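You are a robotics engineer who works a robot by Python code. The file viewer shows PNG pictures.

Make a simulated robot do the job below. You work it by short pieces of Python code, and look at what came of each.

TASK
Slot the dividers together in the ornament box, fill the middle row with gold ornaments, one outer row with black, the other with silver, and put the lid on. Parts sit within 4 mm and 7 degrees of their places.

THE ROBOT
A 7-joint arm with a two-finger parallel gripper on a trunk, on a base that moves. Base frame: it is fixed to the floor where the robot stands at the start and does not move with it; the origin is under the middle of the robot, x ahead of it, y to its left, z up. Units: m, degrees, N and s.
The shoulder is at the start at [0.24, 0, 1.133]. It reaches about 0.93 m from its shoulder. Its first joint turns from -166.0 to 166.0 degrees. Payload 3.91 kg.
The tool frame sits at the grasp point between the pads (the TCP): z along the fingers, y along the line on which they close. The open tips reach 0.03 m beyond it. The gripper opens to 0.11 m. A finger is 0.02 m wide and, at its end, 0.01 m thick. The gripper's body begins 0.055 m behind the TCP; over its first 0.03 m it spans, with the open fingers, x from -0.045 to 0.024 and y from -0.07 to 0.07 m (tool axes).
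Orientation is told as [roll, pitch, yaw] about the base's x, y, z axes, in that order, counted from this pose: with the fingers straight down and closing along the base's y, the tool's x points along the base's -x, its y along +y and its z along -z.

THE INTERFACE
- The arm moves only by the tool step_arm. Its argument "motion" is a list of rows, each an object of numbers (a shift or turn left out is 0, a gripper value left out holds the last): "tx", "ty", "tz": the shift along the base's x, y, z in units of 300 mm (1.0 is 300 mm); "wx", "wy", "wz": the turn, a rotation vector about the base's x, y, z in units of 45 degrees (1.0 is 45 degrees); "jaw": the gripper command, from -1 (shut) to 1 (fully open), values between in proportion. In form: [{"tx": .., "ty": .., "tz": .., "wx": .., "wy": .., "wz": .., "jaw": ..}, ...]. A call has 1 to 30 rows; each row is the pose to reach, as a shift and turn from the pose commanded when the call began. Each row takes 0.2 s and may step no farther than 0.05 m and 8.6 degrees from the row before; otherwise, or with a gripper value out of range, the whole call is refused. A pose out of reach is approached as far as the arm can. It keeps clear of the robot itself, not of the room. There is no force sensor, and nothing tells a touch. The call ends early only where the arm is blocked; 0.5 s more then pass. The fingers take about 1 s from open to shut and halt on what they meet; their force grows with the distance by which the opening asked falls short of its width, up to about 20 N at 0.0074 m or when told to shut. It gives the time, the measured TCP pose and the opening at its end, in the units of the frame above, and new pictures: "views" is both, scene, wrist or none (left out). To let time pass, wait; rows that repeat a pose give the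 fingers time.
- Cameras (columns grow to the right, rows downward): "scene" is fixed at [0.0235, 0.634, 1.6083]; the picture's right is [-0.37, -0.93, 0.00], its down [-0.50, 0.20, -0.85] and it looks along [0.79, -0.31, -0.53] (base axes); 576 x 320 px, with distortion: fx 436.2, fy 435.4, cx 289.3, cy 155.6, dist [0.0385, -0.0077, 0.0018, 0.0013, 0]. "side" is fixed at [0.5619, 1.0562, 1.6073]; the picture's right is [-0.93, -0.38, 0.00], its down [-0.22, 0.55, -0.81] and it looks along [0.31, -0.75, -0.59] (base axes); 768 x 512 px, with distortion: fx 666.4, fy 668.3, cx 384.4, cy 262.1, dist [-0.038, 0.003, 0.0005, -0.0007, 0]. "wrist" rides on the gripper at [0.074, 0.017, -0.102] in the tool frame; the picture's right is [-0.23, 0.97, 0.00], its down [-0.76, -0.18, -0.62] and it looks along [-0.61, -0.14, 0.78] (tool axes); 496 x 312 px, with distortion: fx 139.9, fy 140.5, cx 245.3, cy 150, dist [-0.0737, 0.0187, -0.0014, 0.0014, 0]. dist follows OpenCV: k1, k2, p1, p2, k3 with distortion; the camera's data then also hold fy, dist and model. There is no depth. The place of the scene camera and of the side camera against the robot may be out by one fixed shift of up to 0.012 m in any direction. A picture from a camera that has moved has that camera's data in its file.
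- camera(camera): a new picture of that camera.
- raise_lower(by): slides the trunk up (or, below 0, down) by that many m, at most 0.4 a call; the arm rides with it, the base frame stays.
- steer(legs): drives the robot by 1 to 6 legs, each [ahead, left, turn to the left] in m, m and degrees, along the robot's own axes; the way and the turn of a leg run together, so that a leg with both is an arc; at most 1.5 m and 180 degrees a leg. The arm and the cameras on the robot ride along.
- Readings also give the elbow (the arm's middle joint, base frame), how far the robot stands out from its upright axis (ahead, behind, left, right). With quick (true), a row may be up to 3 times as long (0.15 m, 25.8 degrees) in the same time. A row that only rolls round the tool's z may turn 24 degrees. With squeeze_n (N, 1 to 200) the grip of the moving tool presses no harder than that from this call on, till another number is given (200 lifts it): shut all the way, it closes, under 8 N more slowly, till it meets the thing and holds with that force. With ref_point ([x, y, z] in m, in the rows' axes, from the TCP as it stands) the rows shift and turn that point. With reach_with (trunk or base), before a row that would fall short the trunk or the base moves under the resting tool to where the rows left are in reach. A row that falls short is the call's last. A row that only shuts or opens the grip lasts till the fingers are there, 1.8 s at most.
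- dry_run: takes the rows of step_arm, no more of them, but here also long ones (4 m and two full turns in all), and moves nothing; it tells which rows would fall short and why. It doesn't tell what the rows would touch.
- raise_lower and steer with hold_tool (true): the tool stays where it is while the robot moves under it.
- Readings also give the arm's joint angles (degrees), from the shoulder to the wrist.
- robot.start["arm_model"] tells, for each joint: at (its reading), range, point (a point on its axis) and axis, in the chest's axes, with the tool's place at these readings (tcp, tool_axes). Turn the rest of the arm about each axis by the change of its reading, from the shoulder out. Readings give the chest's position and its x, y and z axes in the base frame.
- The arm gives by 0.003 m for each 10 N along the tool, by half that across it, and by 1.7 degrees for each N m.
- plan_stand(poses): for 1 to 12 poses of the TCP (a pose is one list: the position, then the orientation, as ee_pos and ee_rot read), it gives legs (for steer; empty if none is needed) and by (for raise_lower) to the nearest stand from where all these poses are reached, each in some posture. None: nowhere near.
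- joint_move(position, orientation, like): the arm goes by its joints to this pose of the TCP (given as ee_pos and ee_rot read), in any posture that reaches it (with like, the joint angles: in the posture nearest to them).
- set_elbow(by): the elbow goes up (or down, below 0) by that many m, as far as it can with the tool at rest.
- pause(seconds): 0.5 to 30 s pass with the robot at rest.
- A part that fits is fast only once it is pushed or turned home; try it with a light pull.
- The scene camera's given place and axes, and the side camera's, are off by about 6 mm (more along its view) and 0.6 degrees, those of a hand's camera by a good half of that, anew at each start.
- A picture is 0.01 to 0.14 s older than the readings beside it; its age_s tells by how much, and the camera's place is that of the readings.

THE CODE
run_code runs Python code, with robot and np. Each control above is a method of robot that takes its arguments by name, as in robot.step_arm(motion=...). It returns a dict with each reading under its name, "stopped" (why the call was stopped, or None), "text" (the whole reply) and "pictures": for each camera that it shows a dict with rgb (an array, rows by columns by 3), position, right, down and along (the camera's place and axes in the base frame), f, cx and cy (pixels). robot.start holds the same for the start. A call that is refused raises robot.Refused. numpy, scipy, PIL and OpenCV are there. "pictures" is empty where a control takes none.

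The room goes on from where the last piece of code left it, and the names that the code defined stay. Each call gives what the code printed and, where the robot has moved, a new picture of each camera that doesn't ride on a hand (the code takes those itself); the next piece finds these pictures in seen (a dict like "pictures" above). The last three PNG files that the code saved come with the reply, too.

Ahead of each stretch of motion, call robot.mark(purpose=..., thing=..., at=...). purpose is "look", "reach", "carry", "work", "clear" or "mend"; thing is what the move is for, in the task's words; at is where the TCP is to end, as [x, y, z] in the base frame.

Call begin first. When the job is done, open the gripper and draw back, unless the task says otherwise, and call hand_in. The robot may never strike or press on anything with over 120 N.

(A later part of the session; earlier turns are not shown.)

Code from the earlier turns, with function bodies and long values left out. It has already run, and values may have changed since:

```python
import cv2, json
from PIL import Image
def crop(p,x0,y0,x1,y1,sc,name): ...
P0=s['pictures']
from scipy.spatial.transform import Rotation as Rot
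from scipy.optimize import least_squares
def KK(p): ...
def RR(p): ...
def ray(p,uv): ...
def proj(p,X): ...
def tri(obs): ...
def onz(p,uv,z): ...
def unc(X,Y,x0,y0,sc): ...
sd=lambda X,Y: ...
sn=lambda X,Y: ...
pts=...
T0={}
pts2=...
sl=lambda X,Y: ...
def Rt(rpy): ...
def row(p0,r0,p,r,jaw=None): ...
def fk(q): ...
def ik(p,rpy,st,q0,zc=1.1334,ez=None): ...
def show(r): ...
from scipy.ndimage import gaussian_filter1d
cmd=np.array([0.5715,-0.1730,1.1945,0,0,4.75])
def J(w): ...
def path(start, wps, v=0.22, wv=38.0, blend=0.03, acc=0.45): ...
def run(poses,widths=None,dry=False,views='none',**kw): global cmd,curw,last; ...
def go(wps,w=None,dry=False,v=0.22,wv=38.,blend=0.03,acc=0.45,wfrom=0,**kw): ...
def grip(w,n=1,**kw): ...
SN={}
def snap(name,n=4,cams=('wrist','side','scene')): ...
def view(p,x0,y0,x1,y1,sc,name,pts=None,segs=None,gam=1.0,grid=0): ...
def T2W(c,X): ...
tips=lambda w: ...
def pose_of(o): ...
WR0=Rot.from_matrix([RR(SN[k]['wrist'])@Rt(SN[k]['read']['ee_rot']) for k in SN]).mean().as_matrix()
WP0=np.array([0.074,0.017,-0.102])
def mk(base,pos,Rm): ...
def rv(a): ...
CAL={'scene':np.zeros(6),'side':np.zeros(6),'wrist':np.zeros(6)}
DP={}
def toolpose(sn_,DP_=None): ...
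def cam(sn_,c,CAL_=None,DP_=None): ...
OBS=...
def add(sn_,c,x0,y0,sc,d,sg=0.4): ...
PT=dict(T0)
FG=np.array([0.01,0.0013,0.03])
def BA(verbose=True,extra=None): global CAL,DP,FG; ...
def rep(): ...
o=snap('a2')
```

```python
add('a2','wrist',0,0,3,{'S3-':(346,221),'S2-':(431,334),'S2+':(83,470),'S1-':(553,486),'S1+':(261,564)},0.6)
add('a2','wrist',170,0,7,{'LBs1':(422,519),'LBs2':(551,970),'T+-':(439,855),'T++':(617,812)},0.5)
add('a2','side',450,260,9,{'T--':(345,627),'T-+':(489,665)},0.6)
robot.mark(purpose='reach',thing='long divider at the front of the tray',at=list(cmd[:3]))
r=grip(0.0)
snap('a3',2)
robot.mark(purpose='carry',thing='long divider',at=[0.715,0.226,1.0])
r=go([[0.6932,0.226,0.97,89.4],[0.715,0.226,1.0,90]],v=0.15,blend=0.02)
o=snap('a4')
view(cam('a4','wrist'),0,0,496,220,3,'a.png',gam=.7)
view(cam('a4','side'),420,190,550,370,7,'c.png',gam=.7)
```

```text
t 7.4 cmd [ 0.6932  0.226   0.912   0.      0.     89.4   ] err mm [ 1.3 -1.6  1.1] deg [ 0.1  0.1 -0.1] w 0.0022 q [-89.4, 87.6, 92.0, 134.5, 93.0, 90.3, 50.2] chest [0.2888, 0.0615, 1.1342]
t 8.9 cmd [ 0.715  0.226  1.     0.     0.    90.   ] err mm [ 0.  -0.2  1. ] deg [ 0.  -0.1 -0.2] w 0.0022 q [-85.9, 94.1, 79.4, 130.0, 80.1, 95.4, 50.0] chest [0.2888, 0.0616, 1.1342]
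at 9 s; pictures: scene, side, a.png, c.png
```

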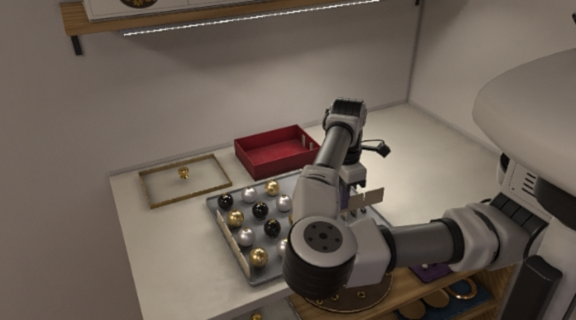

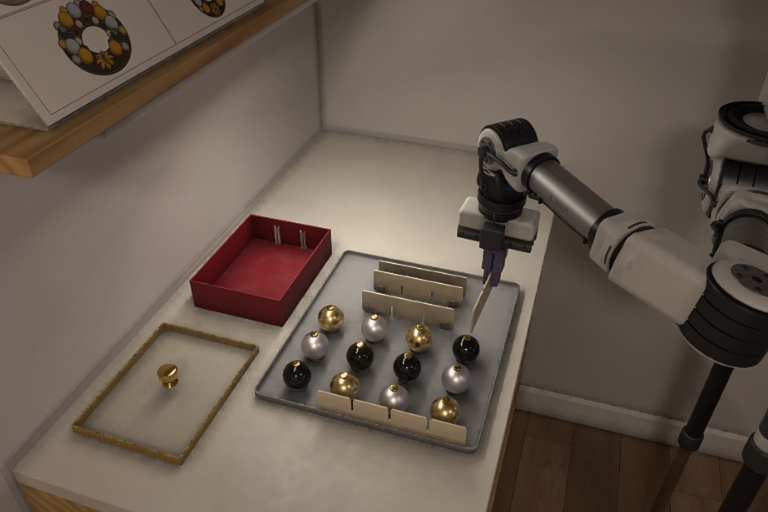

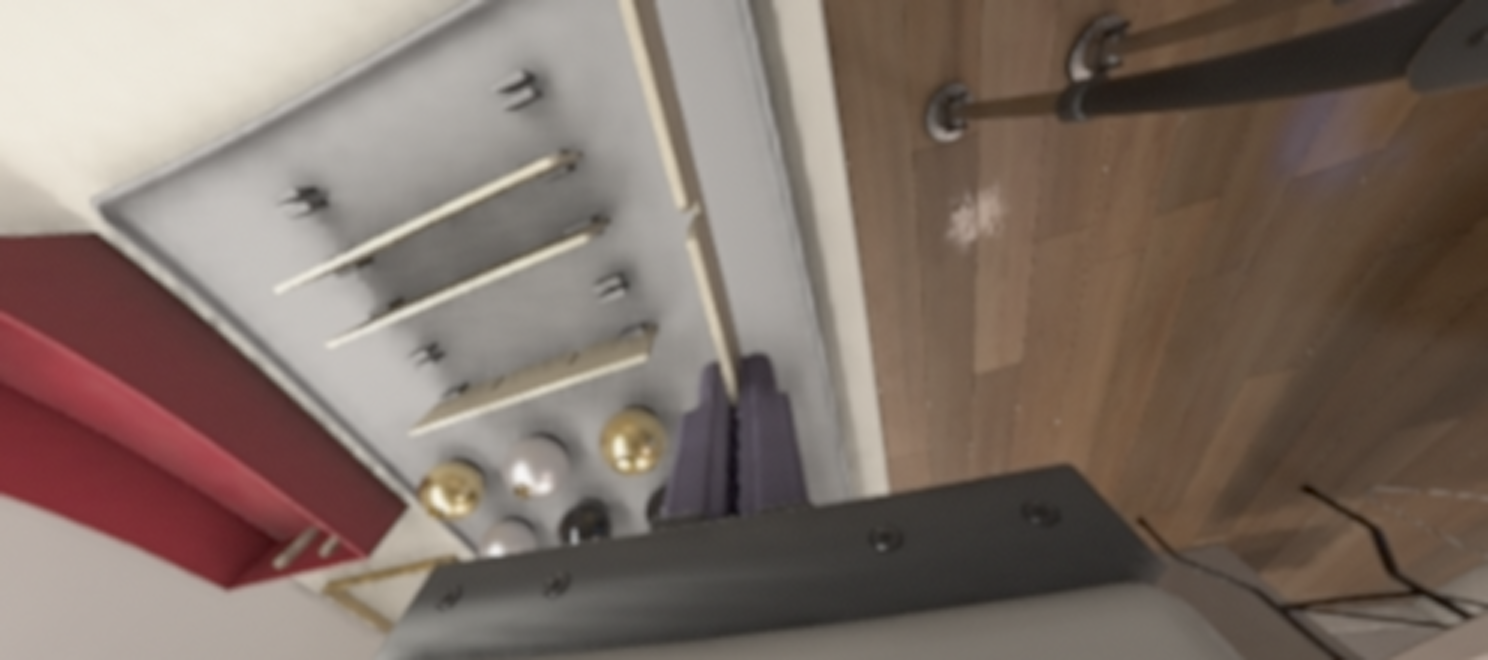

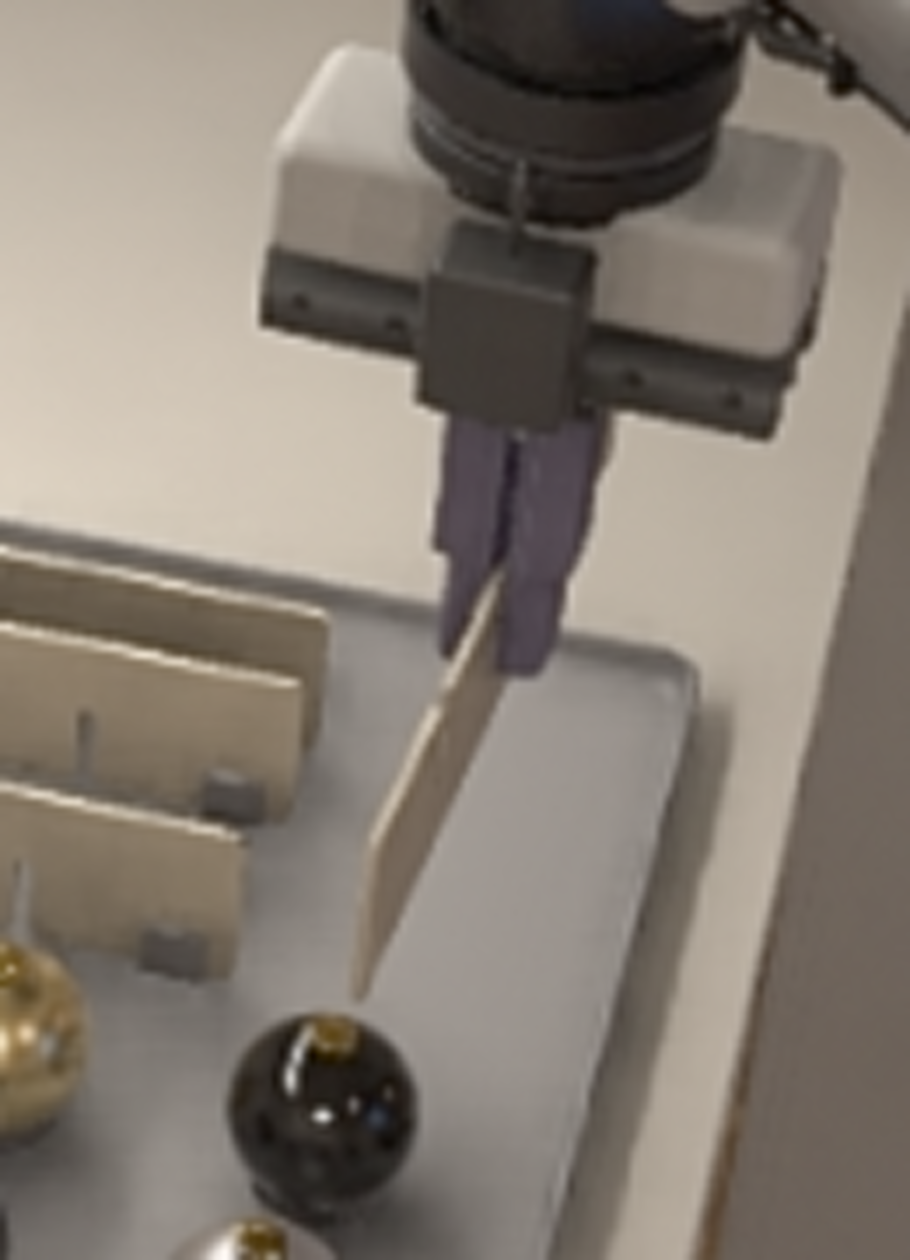

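```python
add('a4','wrist',0,0,3,{'S3+':(276,290),'S3-':(562,156),'S2+':(327,346),'S2-':(590,233),'S1+':(411,434),'S1-':(647,356),'g1':(451,489),'s2':(539,466),'g3':(632,442),'box-+':(369,554),'box++':(226,589),'boxb-+':(406,507)},0.5)
add('a4','side',420,190,7,{'LB-dummy':(0,0)},1);OBS.pop()
BA();rep()
e=onz(cam('a4','wrist'),[unc(825,5,0,0,3),unc(888,485,0,0,3)],0.861);print(e)
edge=np.interp(0.06,[-1,1],[e[0,0]+(e[1,0]-e[0,0])/(e[1,1]-e[0,1])*(y-e[0,1]) for y in(-1,1)]);print('edge',edge)
if edge>0.648:
    robot.mark(purpose='carry',thing='long divider',at=[0.85,0.237,1.0])
    r=robot.steer(legs=[[0.135,0,0]]);show(r);last=r
```

```text
s0 side rms 0.24 []
s0 scene rms 0.33 []
a1 wrist rms 0.27 []
a1 side rms 0.42 []
s0 wrist rms 0.76 []
a2 wrist rms 0.28 []
a2 side rms 0.21 []
a4 wrist rms 0.59 [('S3-', [-2.0, 0.5])]
scene [ 3.6 -5.3  0.4] [ 0.58 -0.07 -0.59]
side [ 1.3 -1.   0.4] [-0.41  0.4  -0.07]
wrist [-1.9 -2.2  0.7] [-0.05 -0.15 -0.13]
FG [0.0093 0.0014 0.0299] {'a1': [-0.85, -0.41, -0.51, 0.01, -0.0, 0.02], 'a2': [0.1, 0.28, -0.09, 0.01, 0.06, -0.03], 'a4': [0.65, 0.14, 0.63, -0.01, -0.06, 0.03], 's0': [0.0, 0.0, -0.0, 0.0, -0.0, -0.0]}
LA+ [0.8925 0.4819 0.9077] | LA- [0.6783 0.4652 0.9075] | LAb- [0.6773 0.467  0.8747] | LB+ [0.6937 0.3327 0.9066] | LB- [0.6911 0.1175 0.9064] | LBb+ [0.6917 0.332  0.8663] | LBs1 [0.6924 0.1693 0.9066] | LBs2 [0.6926 0.2248 0.9065] | LBs3 [0.6928 0.2803 0.9064] | S1+ [0.9252 0.2489 0.9067] | S1- [0.7661 0.2365 0.9069] | S1b- [0.7653 0.2369 0.8644] | S2+ [0.9297 0.1889 0.9066] | S2- [0.7704 0.1766 0.9069] | S3+ [0.9315 0.159  0.9064] | S3- [0.772  0.1469 0.9069] | box++ [1.2017 0.3484 0.9154] | box+- [1.218  0.1255 0.9155] | box-+ [1.0347 0.3361 0.9153] | box-- [1.0511 0.1133 0.9155] | boxb-+ [1.0353 0.3362 0.8608] | boxb--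 [1.051  0.1133 0.8603] | g1 [0.9551 0.3117 0.8846] | g2 [0.8692 0.4415 0.8849] | g3 [0.8038 0.3005 0.8848] | g4 [0.7183 0.4301 0.8849] | k1 [0.9457 0.4471 0.8848] | k2 [0.8747 0.3735 0.8848] | k3 [0.7991 0.3679 0.8848] | k4 [0.7275 0.2947 0.8848] | knob [1.1184 0.5257 0.8985] | lid++ [1.1979 0.6466 0.8725] | lid+- [1.214  0.4175 0.8725] | lid-+ [1.0222 0.6339 0.8725] | lid-- [1.0404 0.4034 0.8727] | s1 [0.9495 0.3799 0.8848] | s2 [0.8788 0.3059 0.8848] | s3 [0.7937 0.4363 0.8848] | s4 [0.7223 0.3638 0.8847] | tr++ [0.9942 0.4892 0.8709] | tr+- [1.0176 0.1143 0.8766] | tr-+ [0.662  0.4681 0.873 ] | tr-- [0.689  0.0887 0.8758] | 
box+- box-- 0.1674 4.2 [1.1345 0.1194 0.9155]
box-+ box-- 0.2234 94.19 [1.0429 0.2247 0.9154]
S1+ S1- 0.1596 4.46 [0.8457 0.2427 0.9068]
S2+ S2- 0.1598 4.42 [0.85   0.1827 0.9068]
S3+ S3- 0.16 4.31 [0.8517 0.1529 0.9067]
LA+ LA- 0.2149 4.46 [0.7854 0.4735 0.9076]
LB+ LB- 0.2152 89.31 [0.6924 0.2251 0.9065]
LBs3 LBs1 0.111 89.79 [0.6926 0.2248 0.9065]
lid+- lid-- 0.1741 4.65 [1.1272 0.4105 0.8726]
lid-+ lid-- 0.2312 94.52 [1.0313 0.5187 0.8726]
[[0.6558 0.1227 0.861 ]
 [0.6353 0.4044 0.861 ]]
edge 0.6603781321578627
{'stopped': None, 't': 10.5, 'ee_pos': [0.8467, 0.2367, 1.0006], 'ee_rot': [0.0, -0.1, 89.8], 'gripper_width': 0.0022, 'joint angles': [-85.9, 94.1, 79.4, 130.0, 80.1, 95.4, 50.0], 'elbow': [0.5483, 0.442, 1.1657], 'robot x, y, heading': [0.2809, 0.0615, 4.9], 'chest position': [0.422, 0.073, 1.1338], 'stands out': [0.636, 0.34, 0.424, 0.34]}
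at 10 s; pictures: scene, side
```

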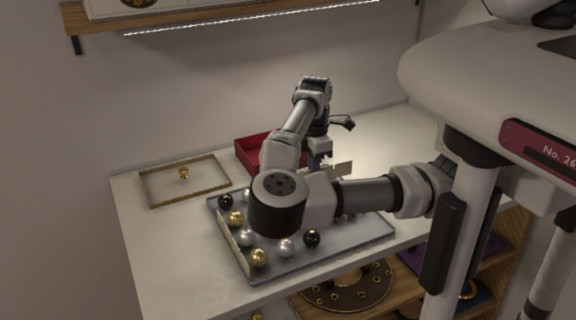

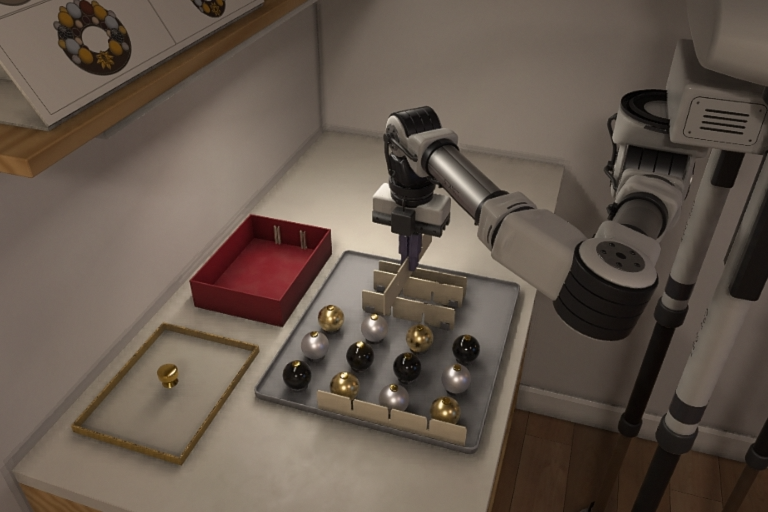

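```python
cmd=np.array([0.8475,0.237,1.0,0,0,90.0])
snap('b0')
wp=[[1.1541,0.2328,1.0,94.2],[1.1541,0.2328,0.978,94.2]]
t=go(wp,dry=True);print(t)
if t.startswith('every'):
    robot.mark(purpose='carry',thing='long divider',at=[1.1541,0.2328,0.978])
    r=go(wp,blend=0.02);print(r['elbow'])
    o=snap('b1',6)
    view(cam('b1','wrist'),0,0,496,220,3,'a.png',pts=list(PT.values()),gam=.7)
    view(cam('b1','side'),175,170,345,335,8,'b.png',pts=list(PT.values()),gam=.7)
    view(cam('b1','scene'),220,90,340,190,10,'c.png',pts=list(PT.values()),gam=.7)
```

```text
every row is in reach
t 12.9 cmd [ 1.1541  0.2328  0.978   0.      0.     94.2   ] err mm [-1.6 -1.5 -0.1] deg [ 0.1  0.  -0.4] w 0.0022 q [-40.1, 94.4, 89.0, 62.8, 86.5, 93.0, 68.1] chest [0.4221, 0.073, 1.1339]
[0.8006, 0.3061, 1.1639]
at 13 s; pictures: scene, side, a.png, b.png, c.png
```

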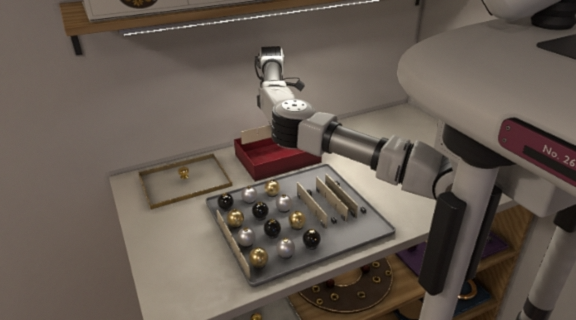

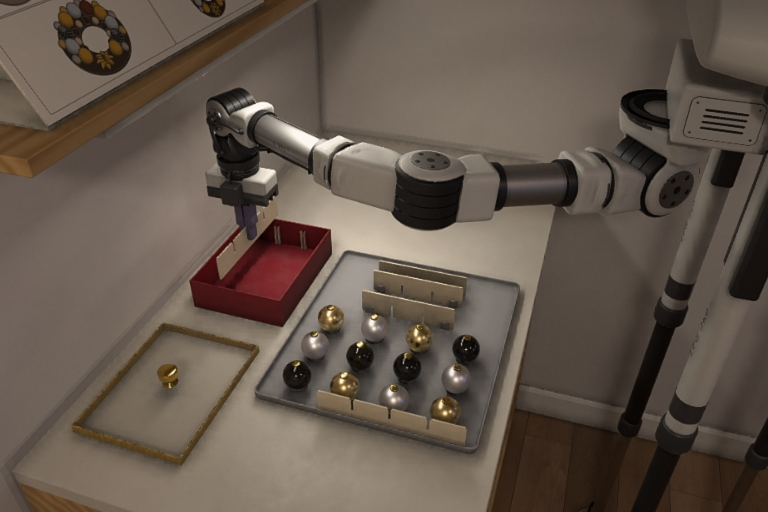

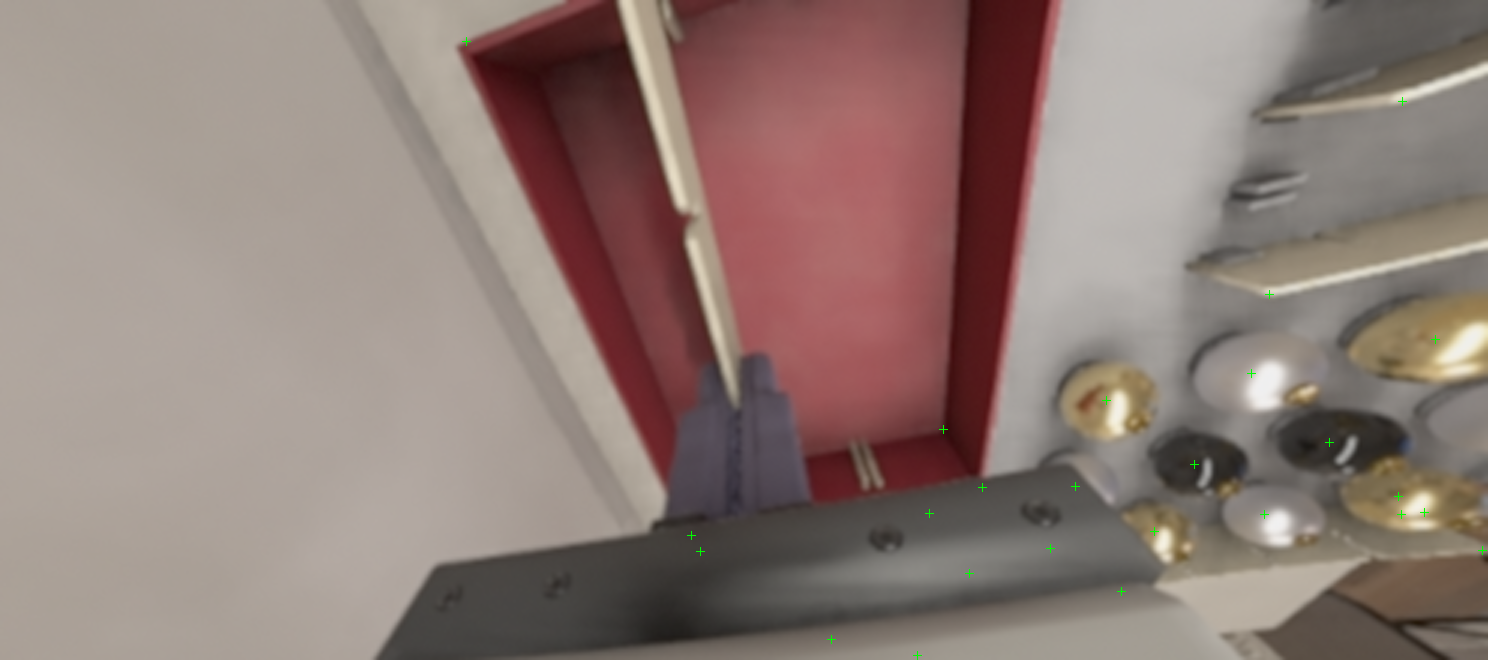

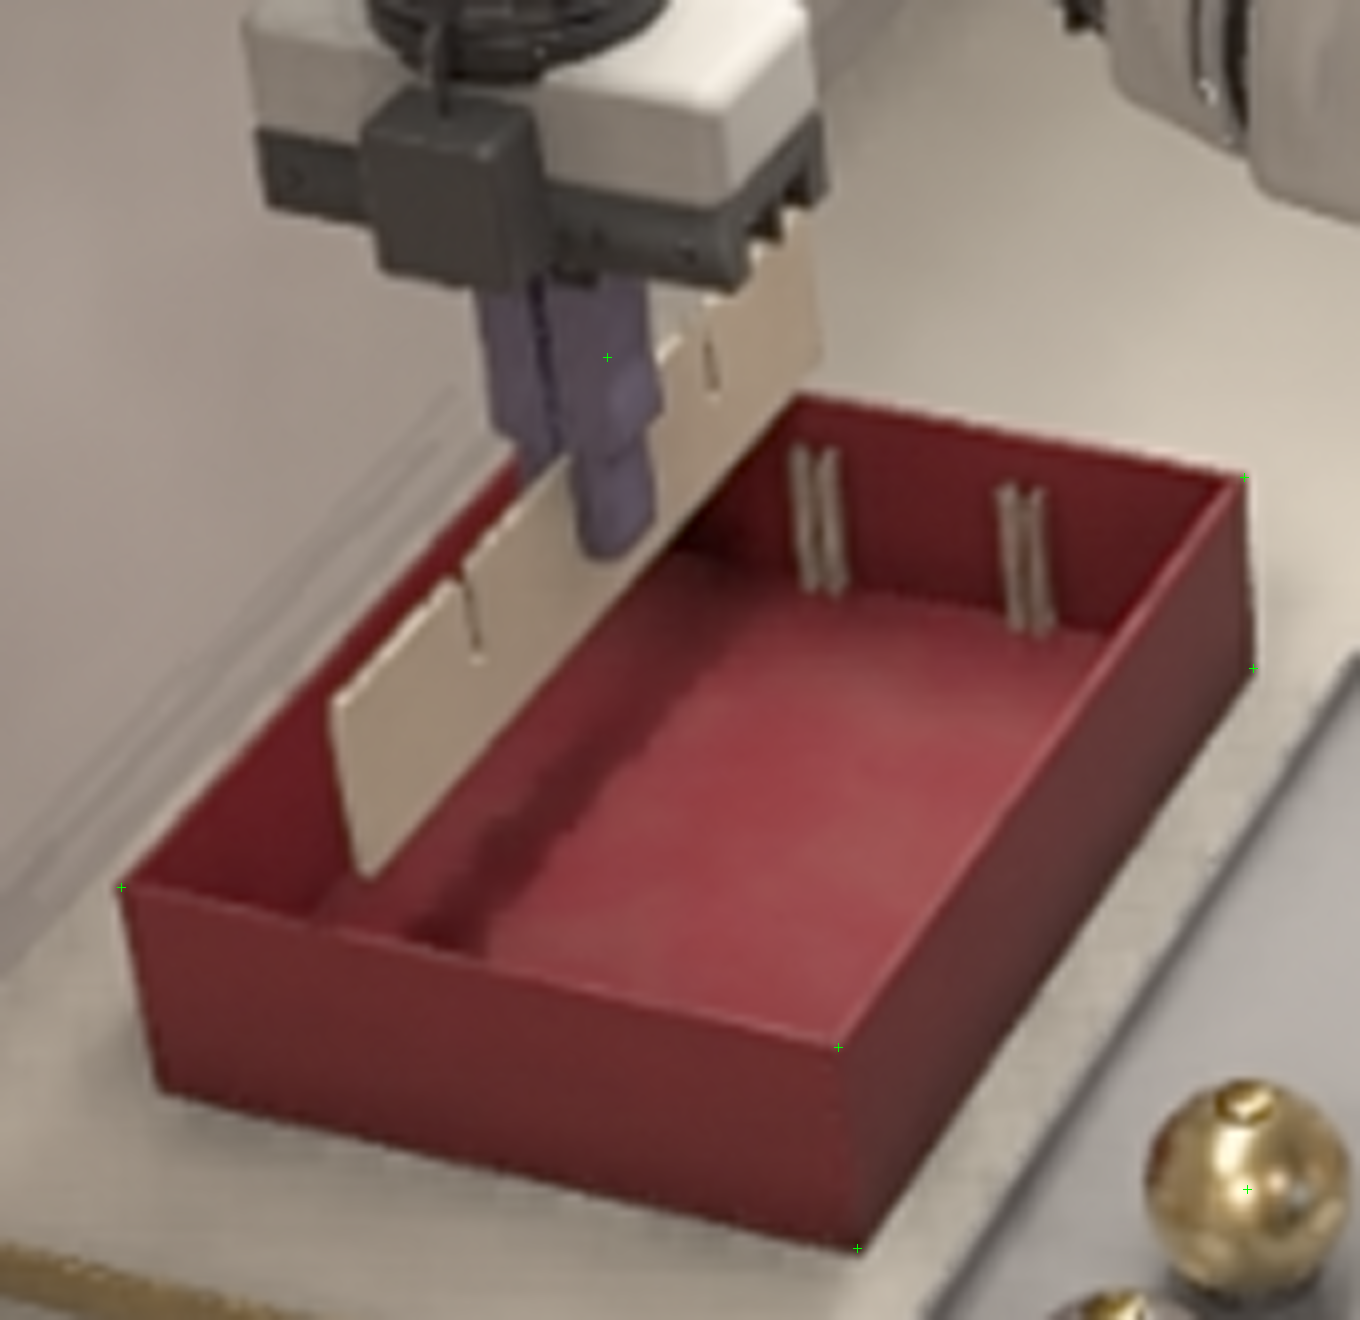

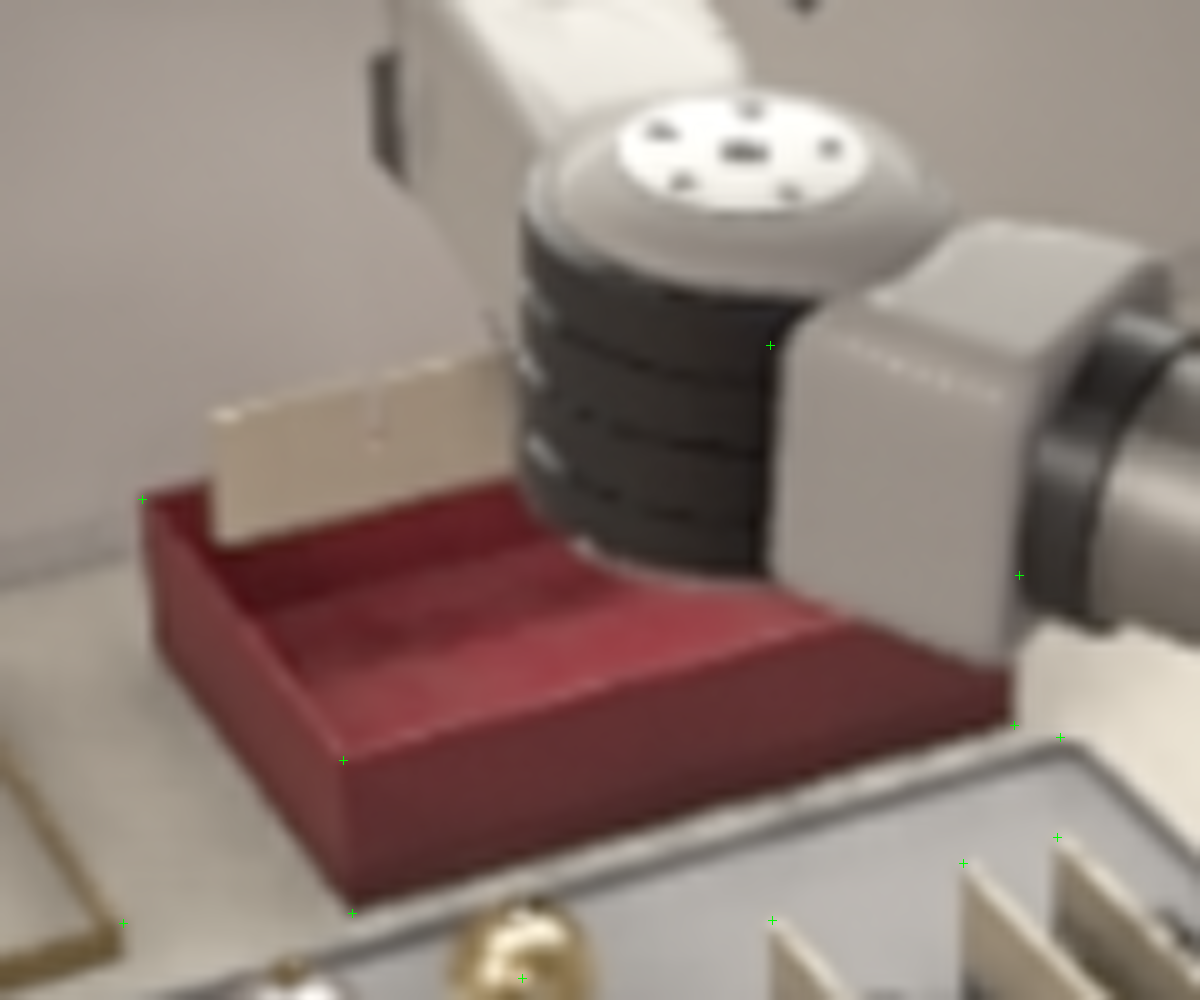

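```python
from scipy.ndimage import map_coordinates
from scipy.sparse import lil_matrix
# ---- general fit: named parameters with priors, point and edge observations
PAR={};PRI={}
def par(n,v,sg,mean=None):
    v=np.atleast_1d(np.array(v,float));PAR[n]=v.copy();PRI[n]=(v.copy() if mean is None else np.array(mean,float),np.broadcast_to(np.array(sg,float),v.shape).copy())
D2R=np.pi/180
for c in('scene','side'): par(c,CAL[c],[.009]*3+[.5*D2R]*3,np.zeros(6))
par('wrist',CAL['wrist'],[.003]*3+[.35*D2R]*3,np.zeros(6))
par('standA',np.zeros(3),[.002,.002,.2*D2R]);par('FG',FG,.001,[.01,.001,.03])
par('box',[1.1264,0.2308,4.19*D2R],[.02,.02,.1]);par('boxd',[0.1674,0.2234,0.9155,0.8605,0.002,0.863],[.01,.01,.02,.02,.0005,.02])
par('Ld',[0.2152,0.043,0.003,0.0555,0.160],[.002,.002,.0004,.001,.002])
class Use(dict):
    def __init__(s,d): s.d=d;s.used=set()
    def __getitem__(s,k): s.used.add(k);return s.d[k]
def tp(Q,k):
    c=pose_of(SN[k]);d=Q['dp_'+k];t=c[:3]+d[:3];Rm=rv(d[3:])@Rt(c[3:])
    if k[0]=='a' or k=='s0':
        a=Q['standA'];Z=rv([0,0,a[2]]);o=np.array([.15,.05,0]);t=Z@(t-o)+o+[a[0],a[1],0];Rm=Z@Rm
    return t,Rm
RFIX={c:RR(P0[c]) for c in('scene','side')}
def cm(Q,k,c):
    a=Q[c]
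    if c=='wrist':
        t,Rm=tp(Q,k);return mk(SN[k][c],t+Rm@(WP0+a[:3]),WR0@rv(a[3:]).T@Rm.T)
    return mk(SN[k][c],P0[c]['position']+a[:3],RFIX[c]@rv(a[3:]).T)
def reg(k):
    if 'dp_'+k not in PAR: par('dp_'+k,np.zeros(6),[.0008]*3+[.12*D2R]*3)
for k in SN: reg(k)
def cam(k,c): reg(k);return cm(PAR,k,c)
def BX(Q,u,v,z,b='box'):
    x,y,a=Q[b];u,v,z=np.broadcast_arrays(u,v,z);return np.stack([x+u*np.cos(a)-v*np.sin(a),y+u*np.sin(a)+v*np.cos(a),z],-1)
ITEMS={}   # name -> (function of the parameters giving residuals)
def pt_item(name,k,c,fn,uv,sg):
    uv=np.array(uv);ITEMS[name]=lambda Q:((proj(cm(Q,k,c),fn(Q))-uv)/sg).ravel()
EDG={}
def measure(k,c,fn,ts,kind,rng):
    p=cam(k,c);A,B=fn(PAR);X=A+np.outer(ts,B-A);U=proj(p,X);Tn=proj(p,X+(B-A)*1e-3)-U;Tn/=np.linalg.norm(Tn,axis=1)[:,None];N=np.c_[-Tn[:,1],Tn[:,0]]
    im=SN[k][c]['f32'];ss=np.arange(-rng-1,rng+1.01,0.1);out=[];H,W=im.shape[:2]
    for t,u,n,tn in zip(ts,U,N,Tn):
        if not(2<u[0]<W-3 and 2<u[1]<H-3):continue
        pr=0
        for o in(-1,0,1):
            q=u+np.outer(ss,n)+o*tn
            pr=pr+np.stack([map_coordinates(SN[k][c].setdefault('sp%d'%i,None) if SN[k][c].get('sp%d'%i) is not None else SN[k][c].__setitem__('sp%d'%i,__import__('scipy.ndimage').ndimage.spline_filter(im[...,i])) or SN[k][c]['sp%d'%i],[q[:,1],q[:,0]],order=3,prefilter=False,mode='nearest') for i in range(3)],1)/3
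        pr=gaussian_filter1d(pr,3,axis=0)
        if kind=='e': g=np.linalg.norm(np.gradient(pr,axis=0),axis=1)
        else:
            l=gaussian_filter1d(pr.mean(1),4);g=-np.gradient(np.gradient(l))*(1 if kind=='r' else -1)*10
        g=g[10:-10];i=np.argmax(g)
        if i in(0,len(g)-1) or g[i]<0.3:continue
        dd=(g[i-1]-g[i+1])/(2*(g[i-1]-2*g[i]+g[i+1]))
        out.append((t,*(u+n*(ss[10+i]+dd*.1)),*n))
    return np.array(out)
def edge(name,k,c,fn,t0=0.05,t1=0.95,n=10,kind='e',rng=2.5,sg=0.15):
    m=measure(k,c,fn,np.linspace(t0,t1,n),kind,rng);name=k+'.'+c+'.'+name
    if len(m)<2: print('no edge',name);ITEMS.pop(name,None);EDG.pop(name,None);return
    EDG[name]=(k,c,fn,m,(t0,t1,n,kind,sg));s_=sg*np.sqrt(max(len(m)/2,1))
    def f(Q):
        A,B=fn(Q);return ((proj(cm(Q,k,c),A+np.outer(m[:,0],B-A))-m[:,1:3])*m[:,3:5]).sum(1)/s_
    ITEMS[name]=f
def redo(pref='',rng=1.5):
    for name,(k,c,fn,m,(t0,t1,n,kind,sg)) in list(EDG.items()):
        if name.startswith(pref): edge(name.split('.',2)[2],k,c,fn,t0,t1,n,kind,rng,sg)
COV={}
def solve(free=None,it=6):
    names=[n for n in PAR if free is None or n in free];ix={};n0=0
    for n in names: ix[n]=slice(n0,n0+len(PAR[n]));n0+=len(PAR[n])
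    for _ in range(it):
        H=np.zeros((n0,n0));g=np.zeros(n0)
        for n in names:
            m,sg=PRI[n];i=np.arange(n0)[ix[n]];H[i,i]+=1/sg**2;g[i]+=(PAR[n]-m)/sg**2
        for nm,f in ITEMS.items():
            if free is not None and nm in DEPS and DEPS[nm][0] is f and not(DEPS[nm][1]&set(names)):continue
            U=Use(PAR);r0=np.atleast_1d(f(U));DEPS[nm]=(f,U.used);us=[n for n in U.used if n in ix]
            if not us:continue
            cols=[];Jm=[]
            for n in us:
                for j in range(len(PAR[n])):
                    o=PAR[n][j];PAR[n][j]=o+1e-6;Jm.append((f(PAR)-r0)/1e-6);PAR[n][j]=o;cols.append(ix[n].start+j)
            Jm=np.array(Jm).T.reshape(len(r0),-1);w=1/np.sqrt(1+(r0/1.5)**2)
            H[np.ix_(cols,cols)]+=Jm.T@(Jm*w[:,None]);g[cols]+=Jm.T@(w*r0)
        d=-np.linalg.solve(H,g)
        for n in names: PAR[n]+=d[ix[n]]
    C=np.linalg.inv(H)
    for n in names: COV[n]=np.sqrt(np.diag(C)[ix[n]])
DEPS={}
def erep(pref=''):
    o=[]
    for name,(k,c,fn,m,_) in EDG.items():
        if not name.startswith(pref):continue
        A,B=fn(PAR);r_=((proj(cam(k,c),A+np.outer(m[:,0],B-A))-m[:,1:3])*m[:,3:5]).sum(1);o.append('%s n%d %.2f±%.2f'%(name,len(m),r_.mean(),r_.std()))
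    print(' | '.join(o))
def eview(k,c,x0,y0,x1,y1,sc,name,gam=.7,pts=None):
    p=cam(k,c);E=[e for e in EDG.values() if e[0]==k and e[1]==c]
    view(p,x0,y0,x1,y1,sc,name,segs=[e[2](PAR) for e in E],gam=gam,pts=pts);im=np.array(Image.open(name))
    for e in E:
        for u in e[3][:,1:3]: cv2.circle(im,tuple(int(round(a)) for a in (u-[x0,y0]+.5)*sc-.5),2,(0,0,255),-1)
    Image.fromarray(im).save(name)
# carry over the point observations
sgn=lambda ch:1 if ch=='+' else -1
def ptfn(k,n):
    if n[0]=='T':
        wd=SN[k]['read']['gripper_width']
        def f(Q):
            t,Rm=tp(Q,k);F=Q['FG'];return t+Rm@[sgn(n[1])*F[0],sgn(n[2])*(wd/2+F[1]),F[2]]
        return f
    if n.startswith('box'):
        return lambda Q:BX(Q,sgn(n[-2])*Q['boxd'][0]/2,sgn(n[-1])*Q['boxd'][1]/2,Q['boxd'][3 if n[3]=='b' else 2])
    if 'p_'+n not in PAR: par('p_'+n,PT[n],.05)
    return lambda Q:Q['p_'+n]
def addp(k,c,x0,y0,sc,d,sg=0.5):
    reg(k)
    for n,v in d.items(): pt_item(f'{k}.{c}.P{n}',k,c,ptfn(k,n),unc(*v,x0,y0,sc),sg)
for k,c,n,uv,sg in OBS: pt_item(f'{k}.{c}.P{n}',k,c,ptfn(k,n),uv,sg*1.3)
def lev(ns,sg): return lambda Q:(lambda z:(z-z.mean())/sg)(np.array([Q['p_'+n][2] for n in ns]))
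ITEMS['l1']=lev(('S1+','S1-','S2+','S2-','S3+','S3-','LB+','LB-','LBs1','LBs2','LBs3'),.0004);ITEMS['l2']=lev([a+b for a in'gsk' for b in'1234'],.0004);ITEMS['l3']=lev(('lid++','lid+-','lid--','lid-+'),.0006)
ITEMS['l4']=lambda Q:np.r_[(Q['p_LBs1']+Q['p_LBs3']-2*Q['p_LBs2'])/.0002,(Q['p_LBs2']-(Q['p_LB+']+Q['p_LB-'])/2)/.0004,(np.linalg.norm(Q['p_LBs1']-Q['p_LBs3'])-2*Q['Ld'][3])/.0002,(np.linalg.norm(Q['p_LB+']-Q['p_LB-'])-Q['Ld'][0])/.0006]
ITEMS['l5']=lambda Q:(Q['scene'][:3]-Q['side'][:3])/.008
def bc(Q,su,sv,lv,b='box'):
    W,L,zt,zb,t,zf=Q['boxd'];ins={'t':0,'b':0,'i':t,'f':t,'m':t/2}[lv];return BX(Q,su*(W/2-ins),sv*(L/2-ins),{'t':zt,'b':zb,'i':zt,'f':zf,'m':zt}[lv],b)
def be(code,b='box'):   # 't+u': top edge of the +u wall ; 'v+-': upright edge
    lv=code[0]
    if lv=='v': return lambda Q:(bc(Q,sgn(code[1]),sgn(code[2]),'t',b),bc(Q,sgn(code[1]),sgn(code[2]),'b',b))
    s_=sgn(code[1])
    if code[2]=='u': return lambda Q:(bc(Q,s_,-1,lv,b),bc(Q,s_,1,lv,b))
    return lambda Q:(bc(Q,-1,s_,lv,b),bc(Q,1,s_,lv,b))
addp('b1','wrist',0,0,3,{'box+-':(459,47),'S1+':(1268,291),'S2+':(1400,98),'g1':(1109,400)},0.7)
solve(it=3)
for c in('side','scene'):
    for cd in('t+u','t-v','b-u','b+v'): edge(cd,'s0',c,be(cd),sg=.15 if cd[0]=='t' else .25)
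    for cd in('v++','v--'): edge(cd,'s0',c,be(cd),.15,.85,5)
    for cd in('m-u','m+v'): edge(cd,'s0',c,be(cd),kind='r',sg=.3)
edge('t+u','b1','wrist',be('t+u'),.03,.7);edge('t-u','b1','wrist',be('t-u'),.2,.9);edge('t-v','b1','wrist',be('t-v'),.8,.97,5)
edge('f+u','b1','wrist',be('f+u'),.05,.6,sg=.3,rng=3);edge('f-u','b1','wrist',be('f-u'),.25,.95,sg=.3,rng=3);edge('f+v','b1','wrist',be('f+v'),.03,.25,5,sg=.3,rng=3)
solve(it=3);redo();solve(it=3);erep()
for n in('box','boxd','wrist','side','scene','standA','dp_b1','FG','Ld'):print(n,PAR[n],COV[n])
eview('b1','wrist',120,0,380,190,5,'a.png');eview('s0','side',175,200,345,335,8,'b.png')
```

```text
s0.side.t+u n10 -0.04±0.05 | s0.side.t-v n10 -0.04±0.07 | s0.side.b-u n10 0.16±0.08 | s0.side.b+v n10 0.25±0.08 | s0.side.v++ n5 -0.03±0.05 | s0.side.v-- n5 0.06±0.14 | s0.side.m-u n10 0.07±0.09 | s0.side.m+v n10 -0.14±0.12 | s0.scene.t+u n10 0.00±0.04 | s0.scene.t-v n10 0.10±0.03 | s0.scene.b-u n10 -0.12±0.07 | s0.scene.b+v n10 -0.01±0.05 | s0.scene.v++ n5 -0.01±0.12 | s0.scene.v-- n5 0.09±0.03 | s0.scene.m-u n10 -0.33±0.13 | s0.scene.m+v n9 0.00±0.11 | b1.wrist.t+u n10 -0.08±0.08 | b1.wrist.t-u n8 -0.16±0.81 | b1.wrist.t-v n4 -0.02±0.12 | b1.wrist.f+u n10 0.41±0.15 | b1.wrist.f-u n10 0.30±0.13 | b1.wrist.f+v n5 0.04±0.05
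box [1.1289 0.2315 0.0714] [0.0008 0.0009 0.0032]
boxd [0.1693 0.2245 0.916  0.8591 0.0026 0.8653] [0.0006 0.0008 0.0012 0.0013 0.0004 0.0015]
wrist [-0.0013 -0.0016  0.0008  0.0019 -0.0061  0.0005] [0.0006 0.0004 0.0012 0.002  0.0029 0.0033]
side [-0.0027 -0.0014  0.0037 -0.0039  0.0035  0.001 ] [0.0035 0.0034 0.003  0.0021 0.0018 0.003 ]
scene [ 0.0013 -0.0041 -0.0004  0.0103 -0.0037 -0.0102] [0.0036 0.0038 0.0036 0.0024 0.0021 0.0029]
standA [ 0.0005 -0.0002  0.0014] [0.0014 0.0016 0.002 ]
dp_b1 [-0.0001  0.0001  0.0006  0.0014 -0.0018 -0.0009] [0.0008 0.0008 0.0007 0.0019 0.0019 0.0018]
FG [0.0094 0.0015 0.03  ] [0.0003 0.0002 0.0009]
Ld [0.2153 0.043  0.003  0.0556 0.16  ] [0.0013 0.002  0.0004 0.0004 0.002 ]
at 13 s; pictures: a.png, b.png
```

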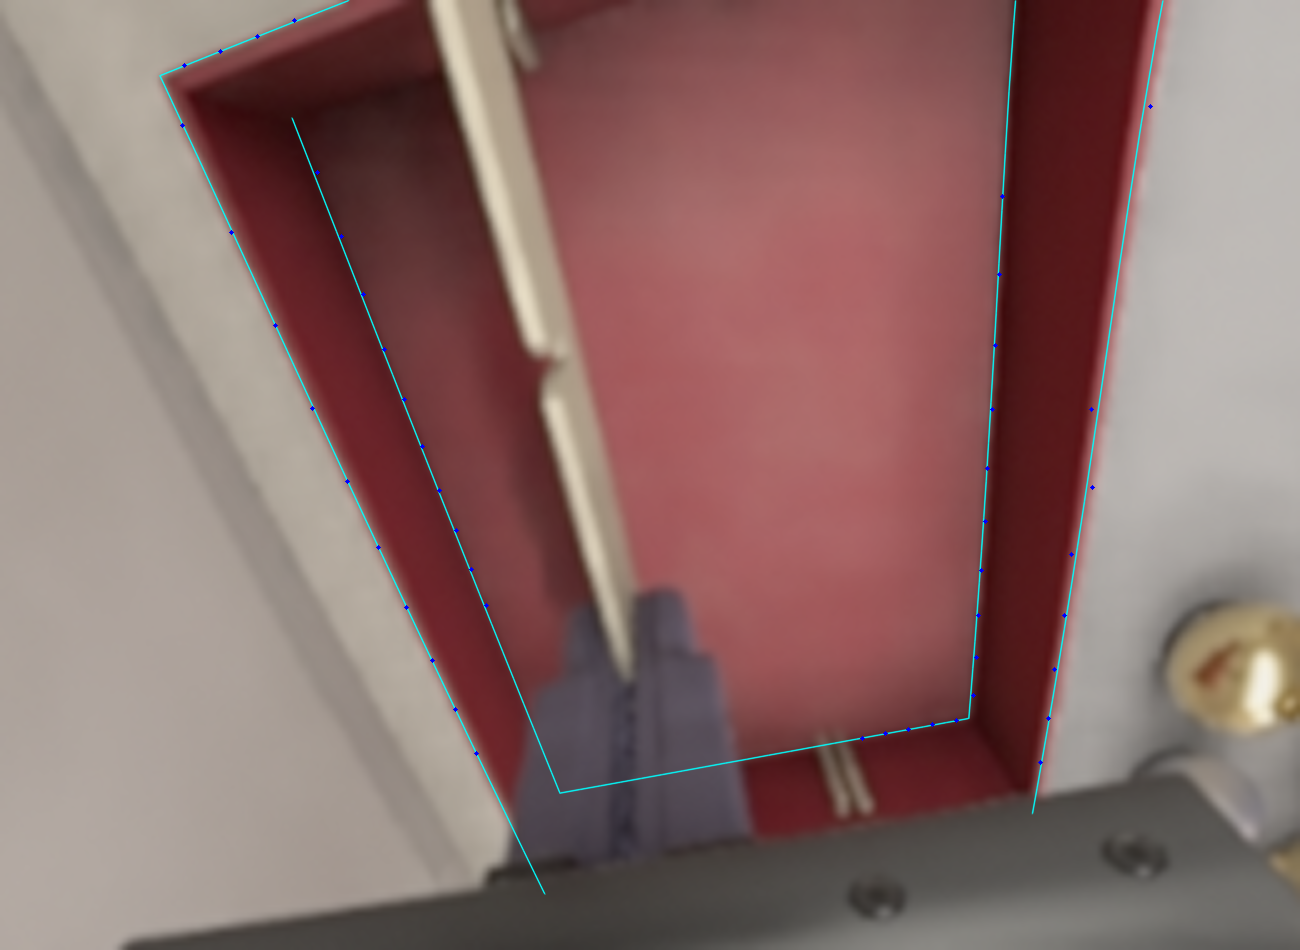

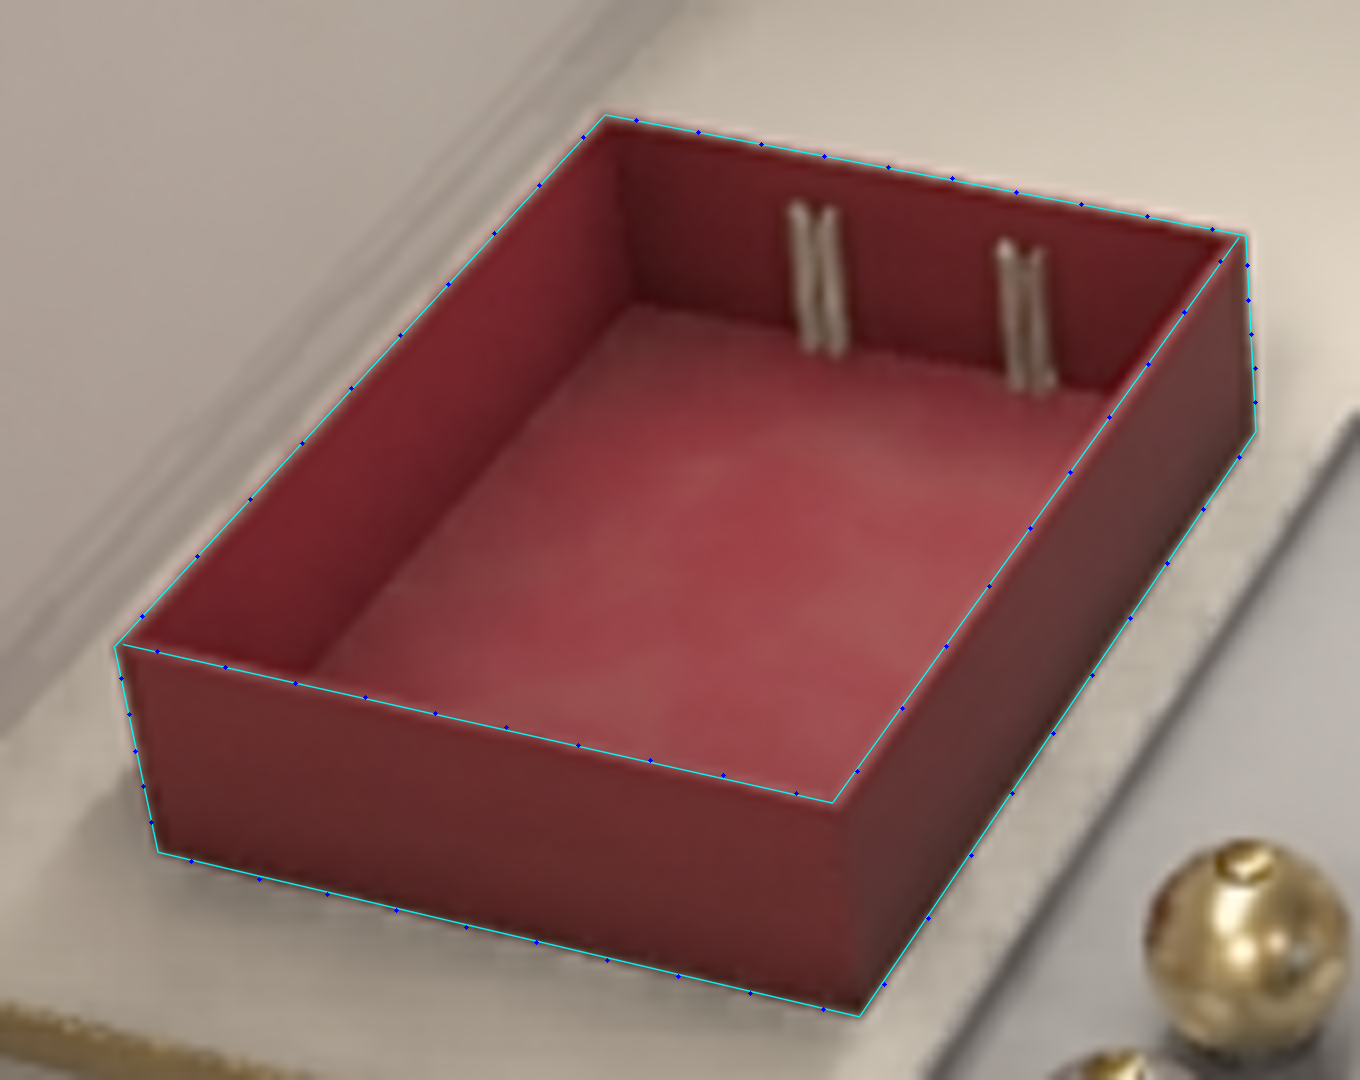

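```python
import scipy.ndimage as ndi
def measure(k,c,fn,ts,kind,rng):
    p=cam(k,c);A,B=fn(PAR);X=A+np.outer(ts,B-A);U=proj(p,X);Tn=proj(p,X+(B-A)*1e-3)-U;Tn/=np.linalg.norm(Tn,axis=1)[:,None];N=np.c_[-Tn[:,1],Tn[:,0]]
    S=SN[k][c];im=S['f32'];ss=np.arange(-rng-1,rng+1.01,0.1);out=[];H,W=im.shape[:2]
    if 'sp' not in S:S['sp']=[ndi.spline_filter(im[...,i]) for i in range(3)]
    for t,u,n,tn in zip(ts,U,N,Tn):
        if not(2<u[0]<W-3 and 2<u[1]<H-3):continue
        pr=0
        for o in(-1,0,1):
            q=u+np.outer(ss,n)+o*tn
            pr=pr+np.stack([map_coordinates(S['sp'][i],[q[:,1],q[:,0]],order=3,prefilter=False,mode='nearest') for i in range(3)],1)/3
        pr=gaussian_filter1d(pr,3,axis=0)
        if kind=='e': g=np.linalg.norm(np.gradient(pr,axis=0),axis=1)
        elif kind=='g': g=np.abs(np.gradient(pr[:,1]))*1.5
        else:
            l=gaussian_filter1d(pr.mean(1),4);g=-np.gradient(np.gradient(l))*(1 if kind=='r' else -1)*10
        g=g[10:-10];i=np.argmax(g)
        if i in(0,len(g)-1) or g[i]<0.3:continue
        dd=(g[i-1]-g[i+1])/(2*(g[i-1]-2*g[i]+g[i+1]))
        out.append((t,*(u+n*(ss[10+i]+dd*.1)),*n))
    return np.array(out)
edge('t-u','b1','wrist',be('t-u'),.2,.9,kind='g');edge('i-u','b1','wrist',be('i-u'),.2,.9,rng=1.5,sg=.3)
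edge('t+u','b1','wrist',be('t+u'),.03,.7,kind='g')
def newhold(h,dx,dz): par(h,[dx,0,dz,0,0,0],[.003,.0003,.003,.5*D2R,1*D2R,.25*D2R])
def HD(Q,k,h,a,s_,d):   # a along tool x, s_ side (-1,0,1), d depth below the top edge
    t,Rm=tp(Q,k);v=Q[h];return t+Rm@(v[:3]+rv(v[3:])@[a,s_*Q['Ld'][2]/2,d])
def he(k,h,code,s_,li=0):
    if code=='top': return lambda Q:(HD(Q,k,h,-Q['Ld'][li]/2,s_,0),HD(Q,k,h,Q['Ld'][li]/2,s_,0))
    if code=='bot': return lambda Q:(HD(Q,k,h,-Q['Ld'][li]/2,s_,Q['Ld'][1]),HD(Q,k,h,Q['Ld'][li]/2,s_,Q['Ld'][1]))
    if code[0]=='e': return lambda Q:(HD(Q,k,h,sgn(code[1])*Q['Ld'][li]/2,s_,0),HD(Q,k,h,sgn(code[1])*Q['Ld'][li]/2,s_,Q['Ld'][1]))
    if code[0]=='s':
        m=float(code[1:]);return lambda Q:(HD(Q,k,h,m*Q['Ld'][3],s_,0),HD(Q,k,h,m*Q['Ld'][3],s_,Q['Ld'][1]))
newhold('hLB',0.0005,0.006)
k='b1';h='hLB'
edge('hbot',k,'side',he(k,h,'bot',1),.05,.85,rng=3,kind='g');edge('htop',k,'side',he(k,h,'top',-1),.03,.2,5,rng=3,kind='g');edge('he-',k,'side',he(k,h,'e-',-1),.15,.85,5,rng=3,kind='g')
edge('he+',k,'side',he(k,h,'e+',1),.15,.85,5,rng=3,sg=.3)
edge('hs-',k,'side',he(k,h,'s-1',.5),.15,.42,3,kind='v',sg=.25);edge('hs+',k,'side',he(k,h,'s1',.5),.15,.42,3,kind='v',sg=.25)
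edge('hbot',k,'scene',he(k,h,'bot',1),.04,.42,6,kind='g');edge('he-',k,'scene',he(k,h,'e-',-1),.65,.9,3,kind='g');edge('htop',k,'scene',he(k,h,'top',-1),.04,.42,6,sg=.3)
edge('htop',k,'wrist',he(k,h,'top',-1),.8,.95,6,kind='g');edge('htop2',k,'wrist',he(k,h,'top',-1),.62,.72,4,kind='g');edge('hbot',k,'wrist',he(k,h,'bot',1),.6,.98,8,kind='g',rng=3)
pt_item('b1slot','b1','wrist',lambda Q:HD(Q,'b1','hLB',Q['Ld'][3],0,0),unc(543,378,120,0,5),.6)
def ge(su,sv,b='box'): return lambda Q:(BX(Q,su*Q['Ld'][3]/2,sv*(Q['boxd'][1]/2-Q['boxd'][4]-0.003),Q['boxd'][5]+.04,b),BX(Q,su*Q['Ld'][3]/2,sv*(Q['boxd'][1]/2-Q['boxd'][4]-0.003),Q['boxd'][5],b))
edge('g+-','s0','side',ge(1,-1),.1,.8,5,kind='v',rng=1.5,sg=.25);edge('g--','s0','side',ge(-1,-1),.1,.8,5,kind='v',rng=1.5,sg=.25);edge('g-+','b1','wrist',ge(-1,1),.1,.8,5,kind='v',rng=1.5,sg=.25)
solve(it=3);redo();solve(it=3);erep()
for n in('box','boxd','wrist','side','scene','standA','dp_b1','FG','Ld','hLB'):print(n,PAR[n],COV[n])
def inbox(X,b='box'):
    x,y,a=PAR[b];d=np.array(X)-[x,y,0];return rv([0,0,-a])@d
def held(k,h,li=0,b='box'):
    for a in(-1,1):
        for d in(0,1): print(a,'top' if d==0 else 'bot',(inbox(HD(PAR,k,h,a*PAR['Ld'][li]/2,0,d*PAR['Ld'][1]),b)*1000).round(1))
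held('b1','hLB')
eview('b1','wrist',120,0,380,190,5,'a.png');eview('b1','side',195,185,325,300,10,'b.png');eview('b1','scene',225,115,285,160,16,'c.png')
```

```text
s0.side.t+u n10 -0.03±0.05 | s0.side.t-v n10 -0.02±0.07 | s0.side.b-u n10 0.11±0.06 | s0.side.b+v n10 0.28±0.06 | s0.side.v++ n5 -0.06±0.03 | s0.side.v-- n5 0.03±0.15 | s0.side.m-u n10 -0.01±0.07 | s0.side.m+v n10 -0.02±0.11 | s0.scene.t+u n10 -0.04±0.04 | s0.scene.t-v n10 0.08±0.04 | s0.scene.b-u n10 -0.12±0.08 | s0.scene.b+v n10 -0.04±0.05 | s0.scene.v++ n5 0.02±0.12 | s0.scene.v-- n5 0.10±0.03 | s0.scene.m-u n10 -0.35±0.14 | s0.scene.m+v n9 -0.06±0.10 | b1.wrist.t+u n10 -0.04±0.04 | b1.wrist.t-u n10 -0.26±0.59 | b1.wrist.t-v n4 -0.02±0.11 | b1.wrist.f+u n10 0.08±0.16 | b1.wrist.f-u n10 0.06±0.11 | b1.wrist.f+v n5 0.03±0.04 | b1.wrist.i-u n9 0.11±0.35 | b1.side.hbot n10 -0.02±0.04 | b1.side.htop n5 0.07±0.06 | b1.side.he- n5 0.03±0.08 | b1.side.he+ n4 -0.05±0.14 | b1.side.hs- n3 0.15±0.06 | b1.side.hs+ n3 0.16±0.10 | b1.scene.hbot n6 0.01±0.04 | b1.scene.he- n3 -0.10±0.02 | b1.scene.htop n6 -0.57±0.21 | b1.wrist.htop n5 -0.04±0.06 | b1.wrist.htop2 n4 0.06±0.07 | b1.wrist.hbot n7 0.05±0.08 | s0.side.g+- n5 0.11±0.19 | s0.side.g-- n5 -0.10±0.25 | b1.wrist.g-+ n5 -0.23±0.05
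box [1.1281 0.2318 0.0728] [0.0008 0.0009 0.0028]
boxd [0.1689 0.2245 0.9169 0.8601 0.0024 0.8646] [0.0006 0.0007 0.0012 0.0012 0.0002 0.0013]
wrist [-0.0013 -0.0015  0.0008  0.0018 -0.006   0.0001] [0.0006 0.0004 0.0011 0.0019 0.0026 0.0027]
side [-0.0013 -0.0005  0.0012 -0.0065  0.004   0.0003] [0.0032 0.0032 0.0028 0.0018 0.0017 0.0026]
scene [ 0.0012 -0.0044  0.0005  0.0107 -0.0035 -0.0103] [0.0035 0.0035 0.0034 0.0022 0.002  0.0026]
standA [ 0.001  -0.0007  0.0019] [0.0014 0.0015 0.0019]
dp_b1 [-0.0002  0.0001  0.0001  0.001  -0.0009 -0.0016] [0.0008 0.0008 0.0006 0.0019 0.0018 0.0017]
FG [0.0093 0.0015 0.03  ] [0.0003 0.0002 0.0009]
Ld [0.2165 0.0434 0.003  0.0555 0.16  ] [0.0009 0.0005 0.0002 0.0003 0.002 ]
hLB [ 0.0007 -0.0002  0.0058  0.0033 -0.0011  0.0008] [0.0005 0.0002 0.0011 0.0054 0.0048 0.0028]
-1 top [ 26.1 106.3 972.5]
-1 bot [ 26.2 106.4 929.1]
1 top [  24.7 -110.2  972.1]
1 bot [  24.8 -110.1  928.7]
at 13 s; pictures: a.png, b.png, c.png
```

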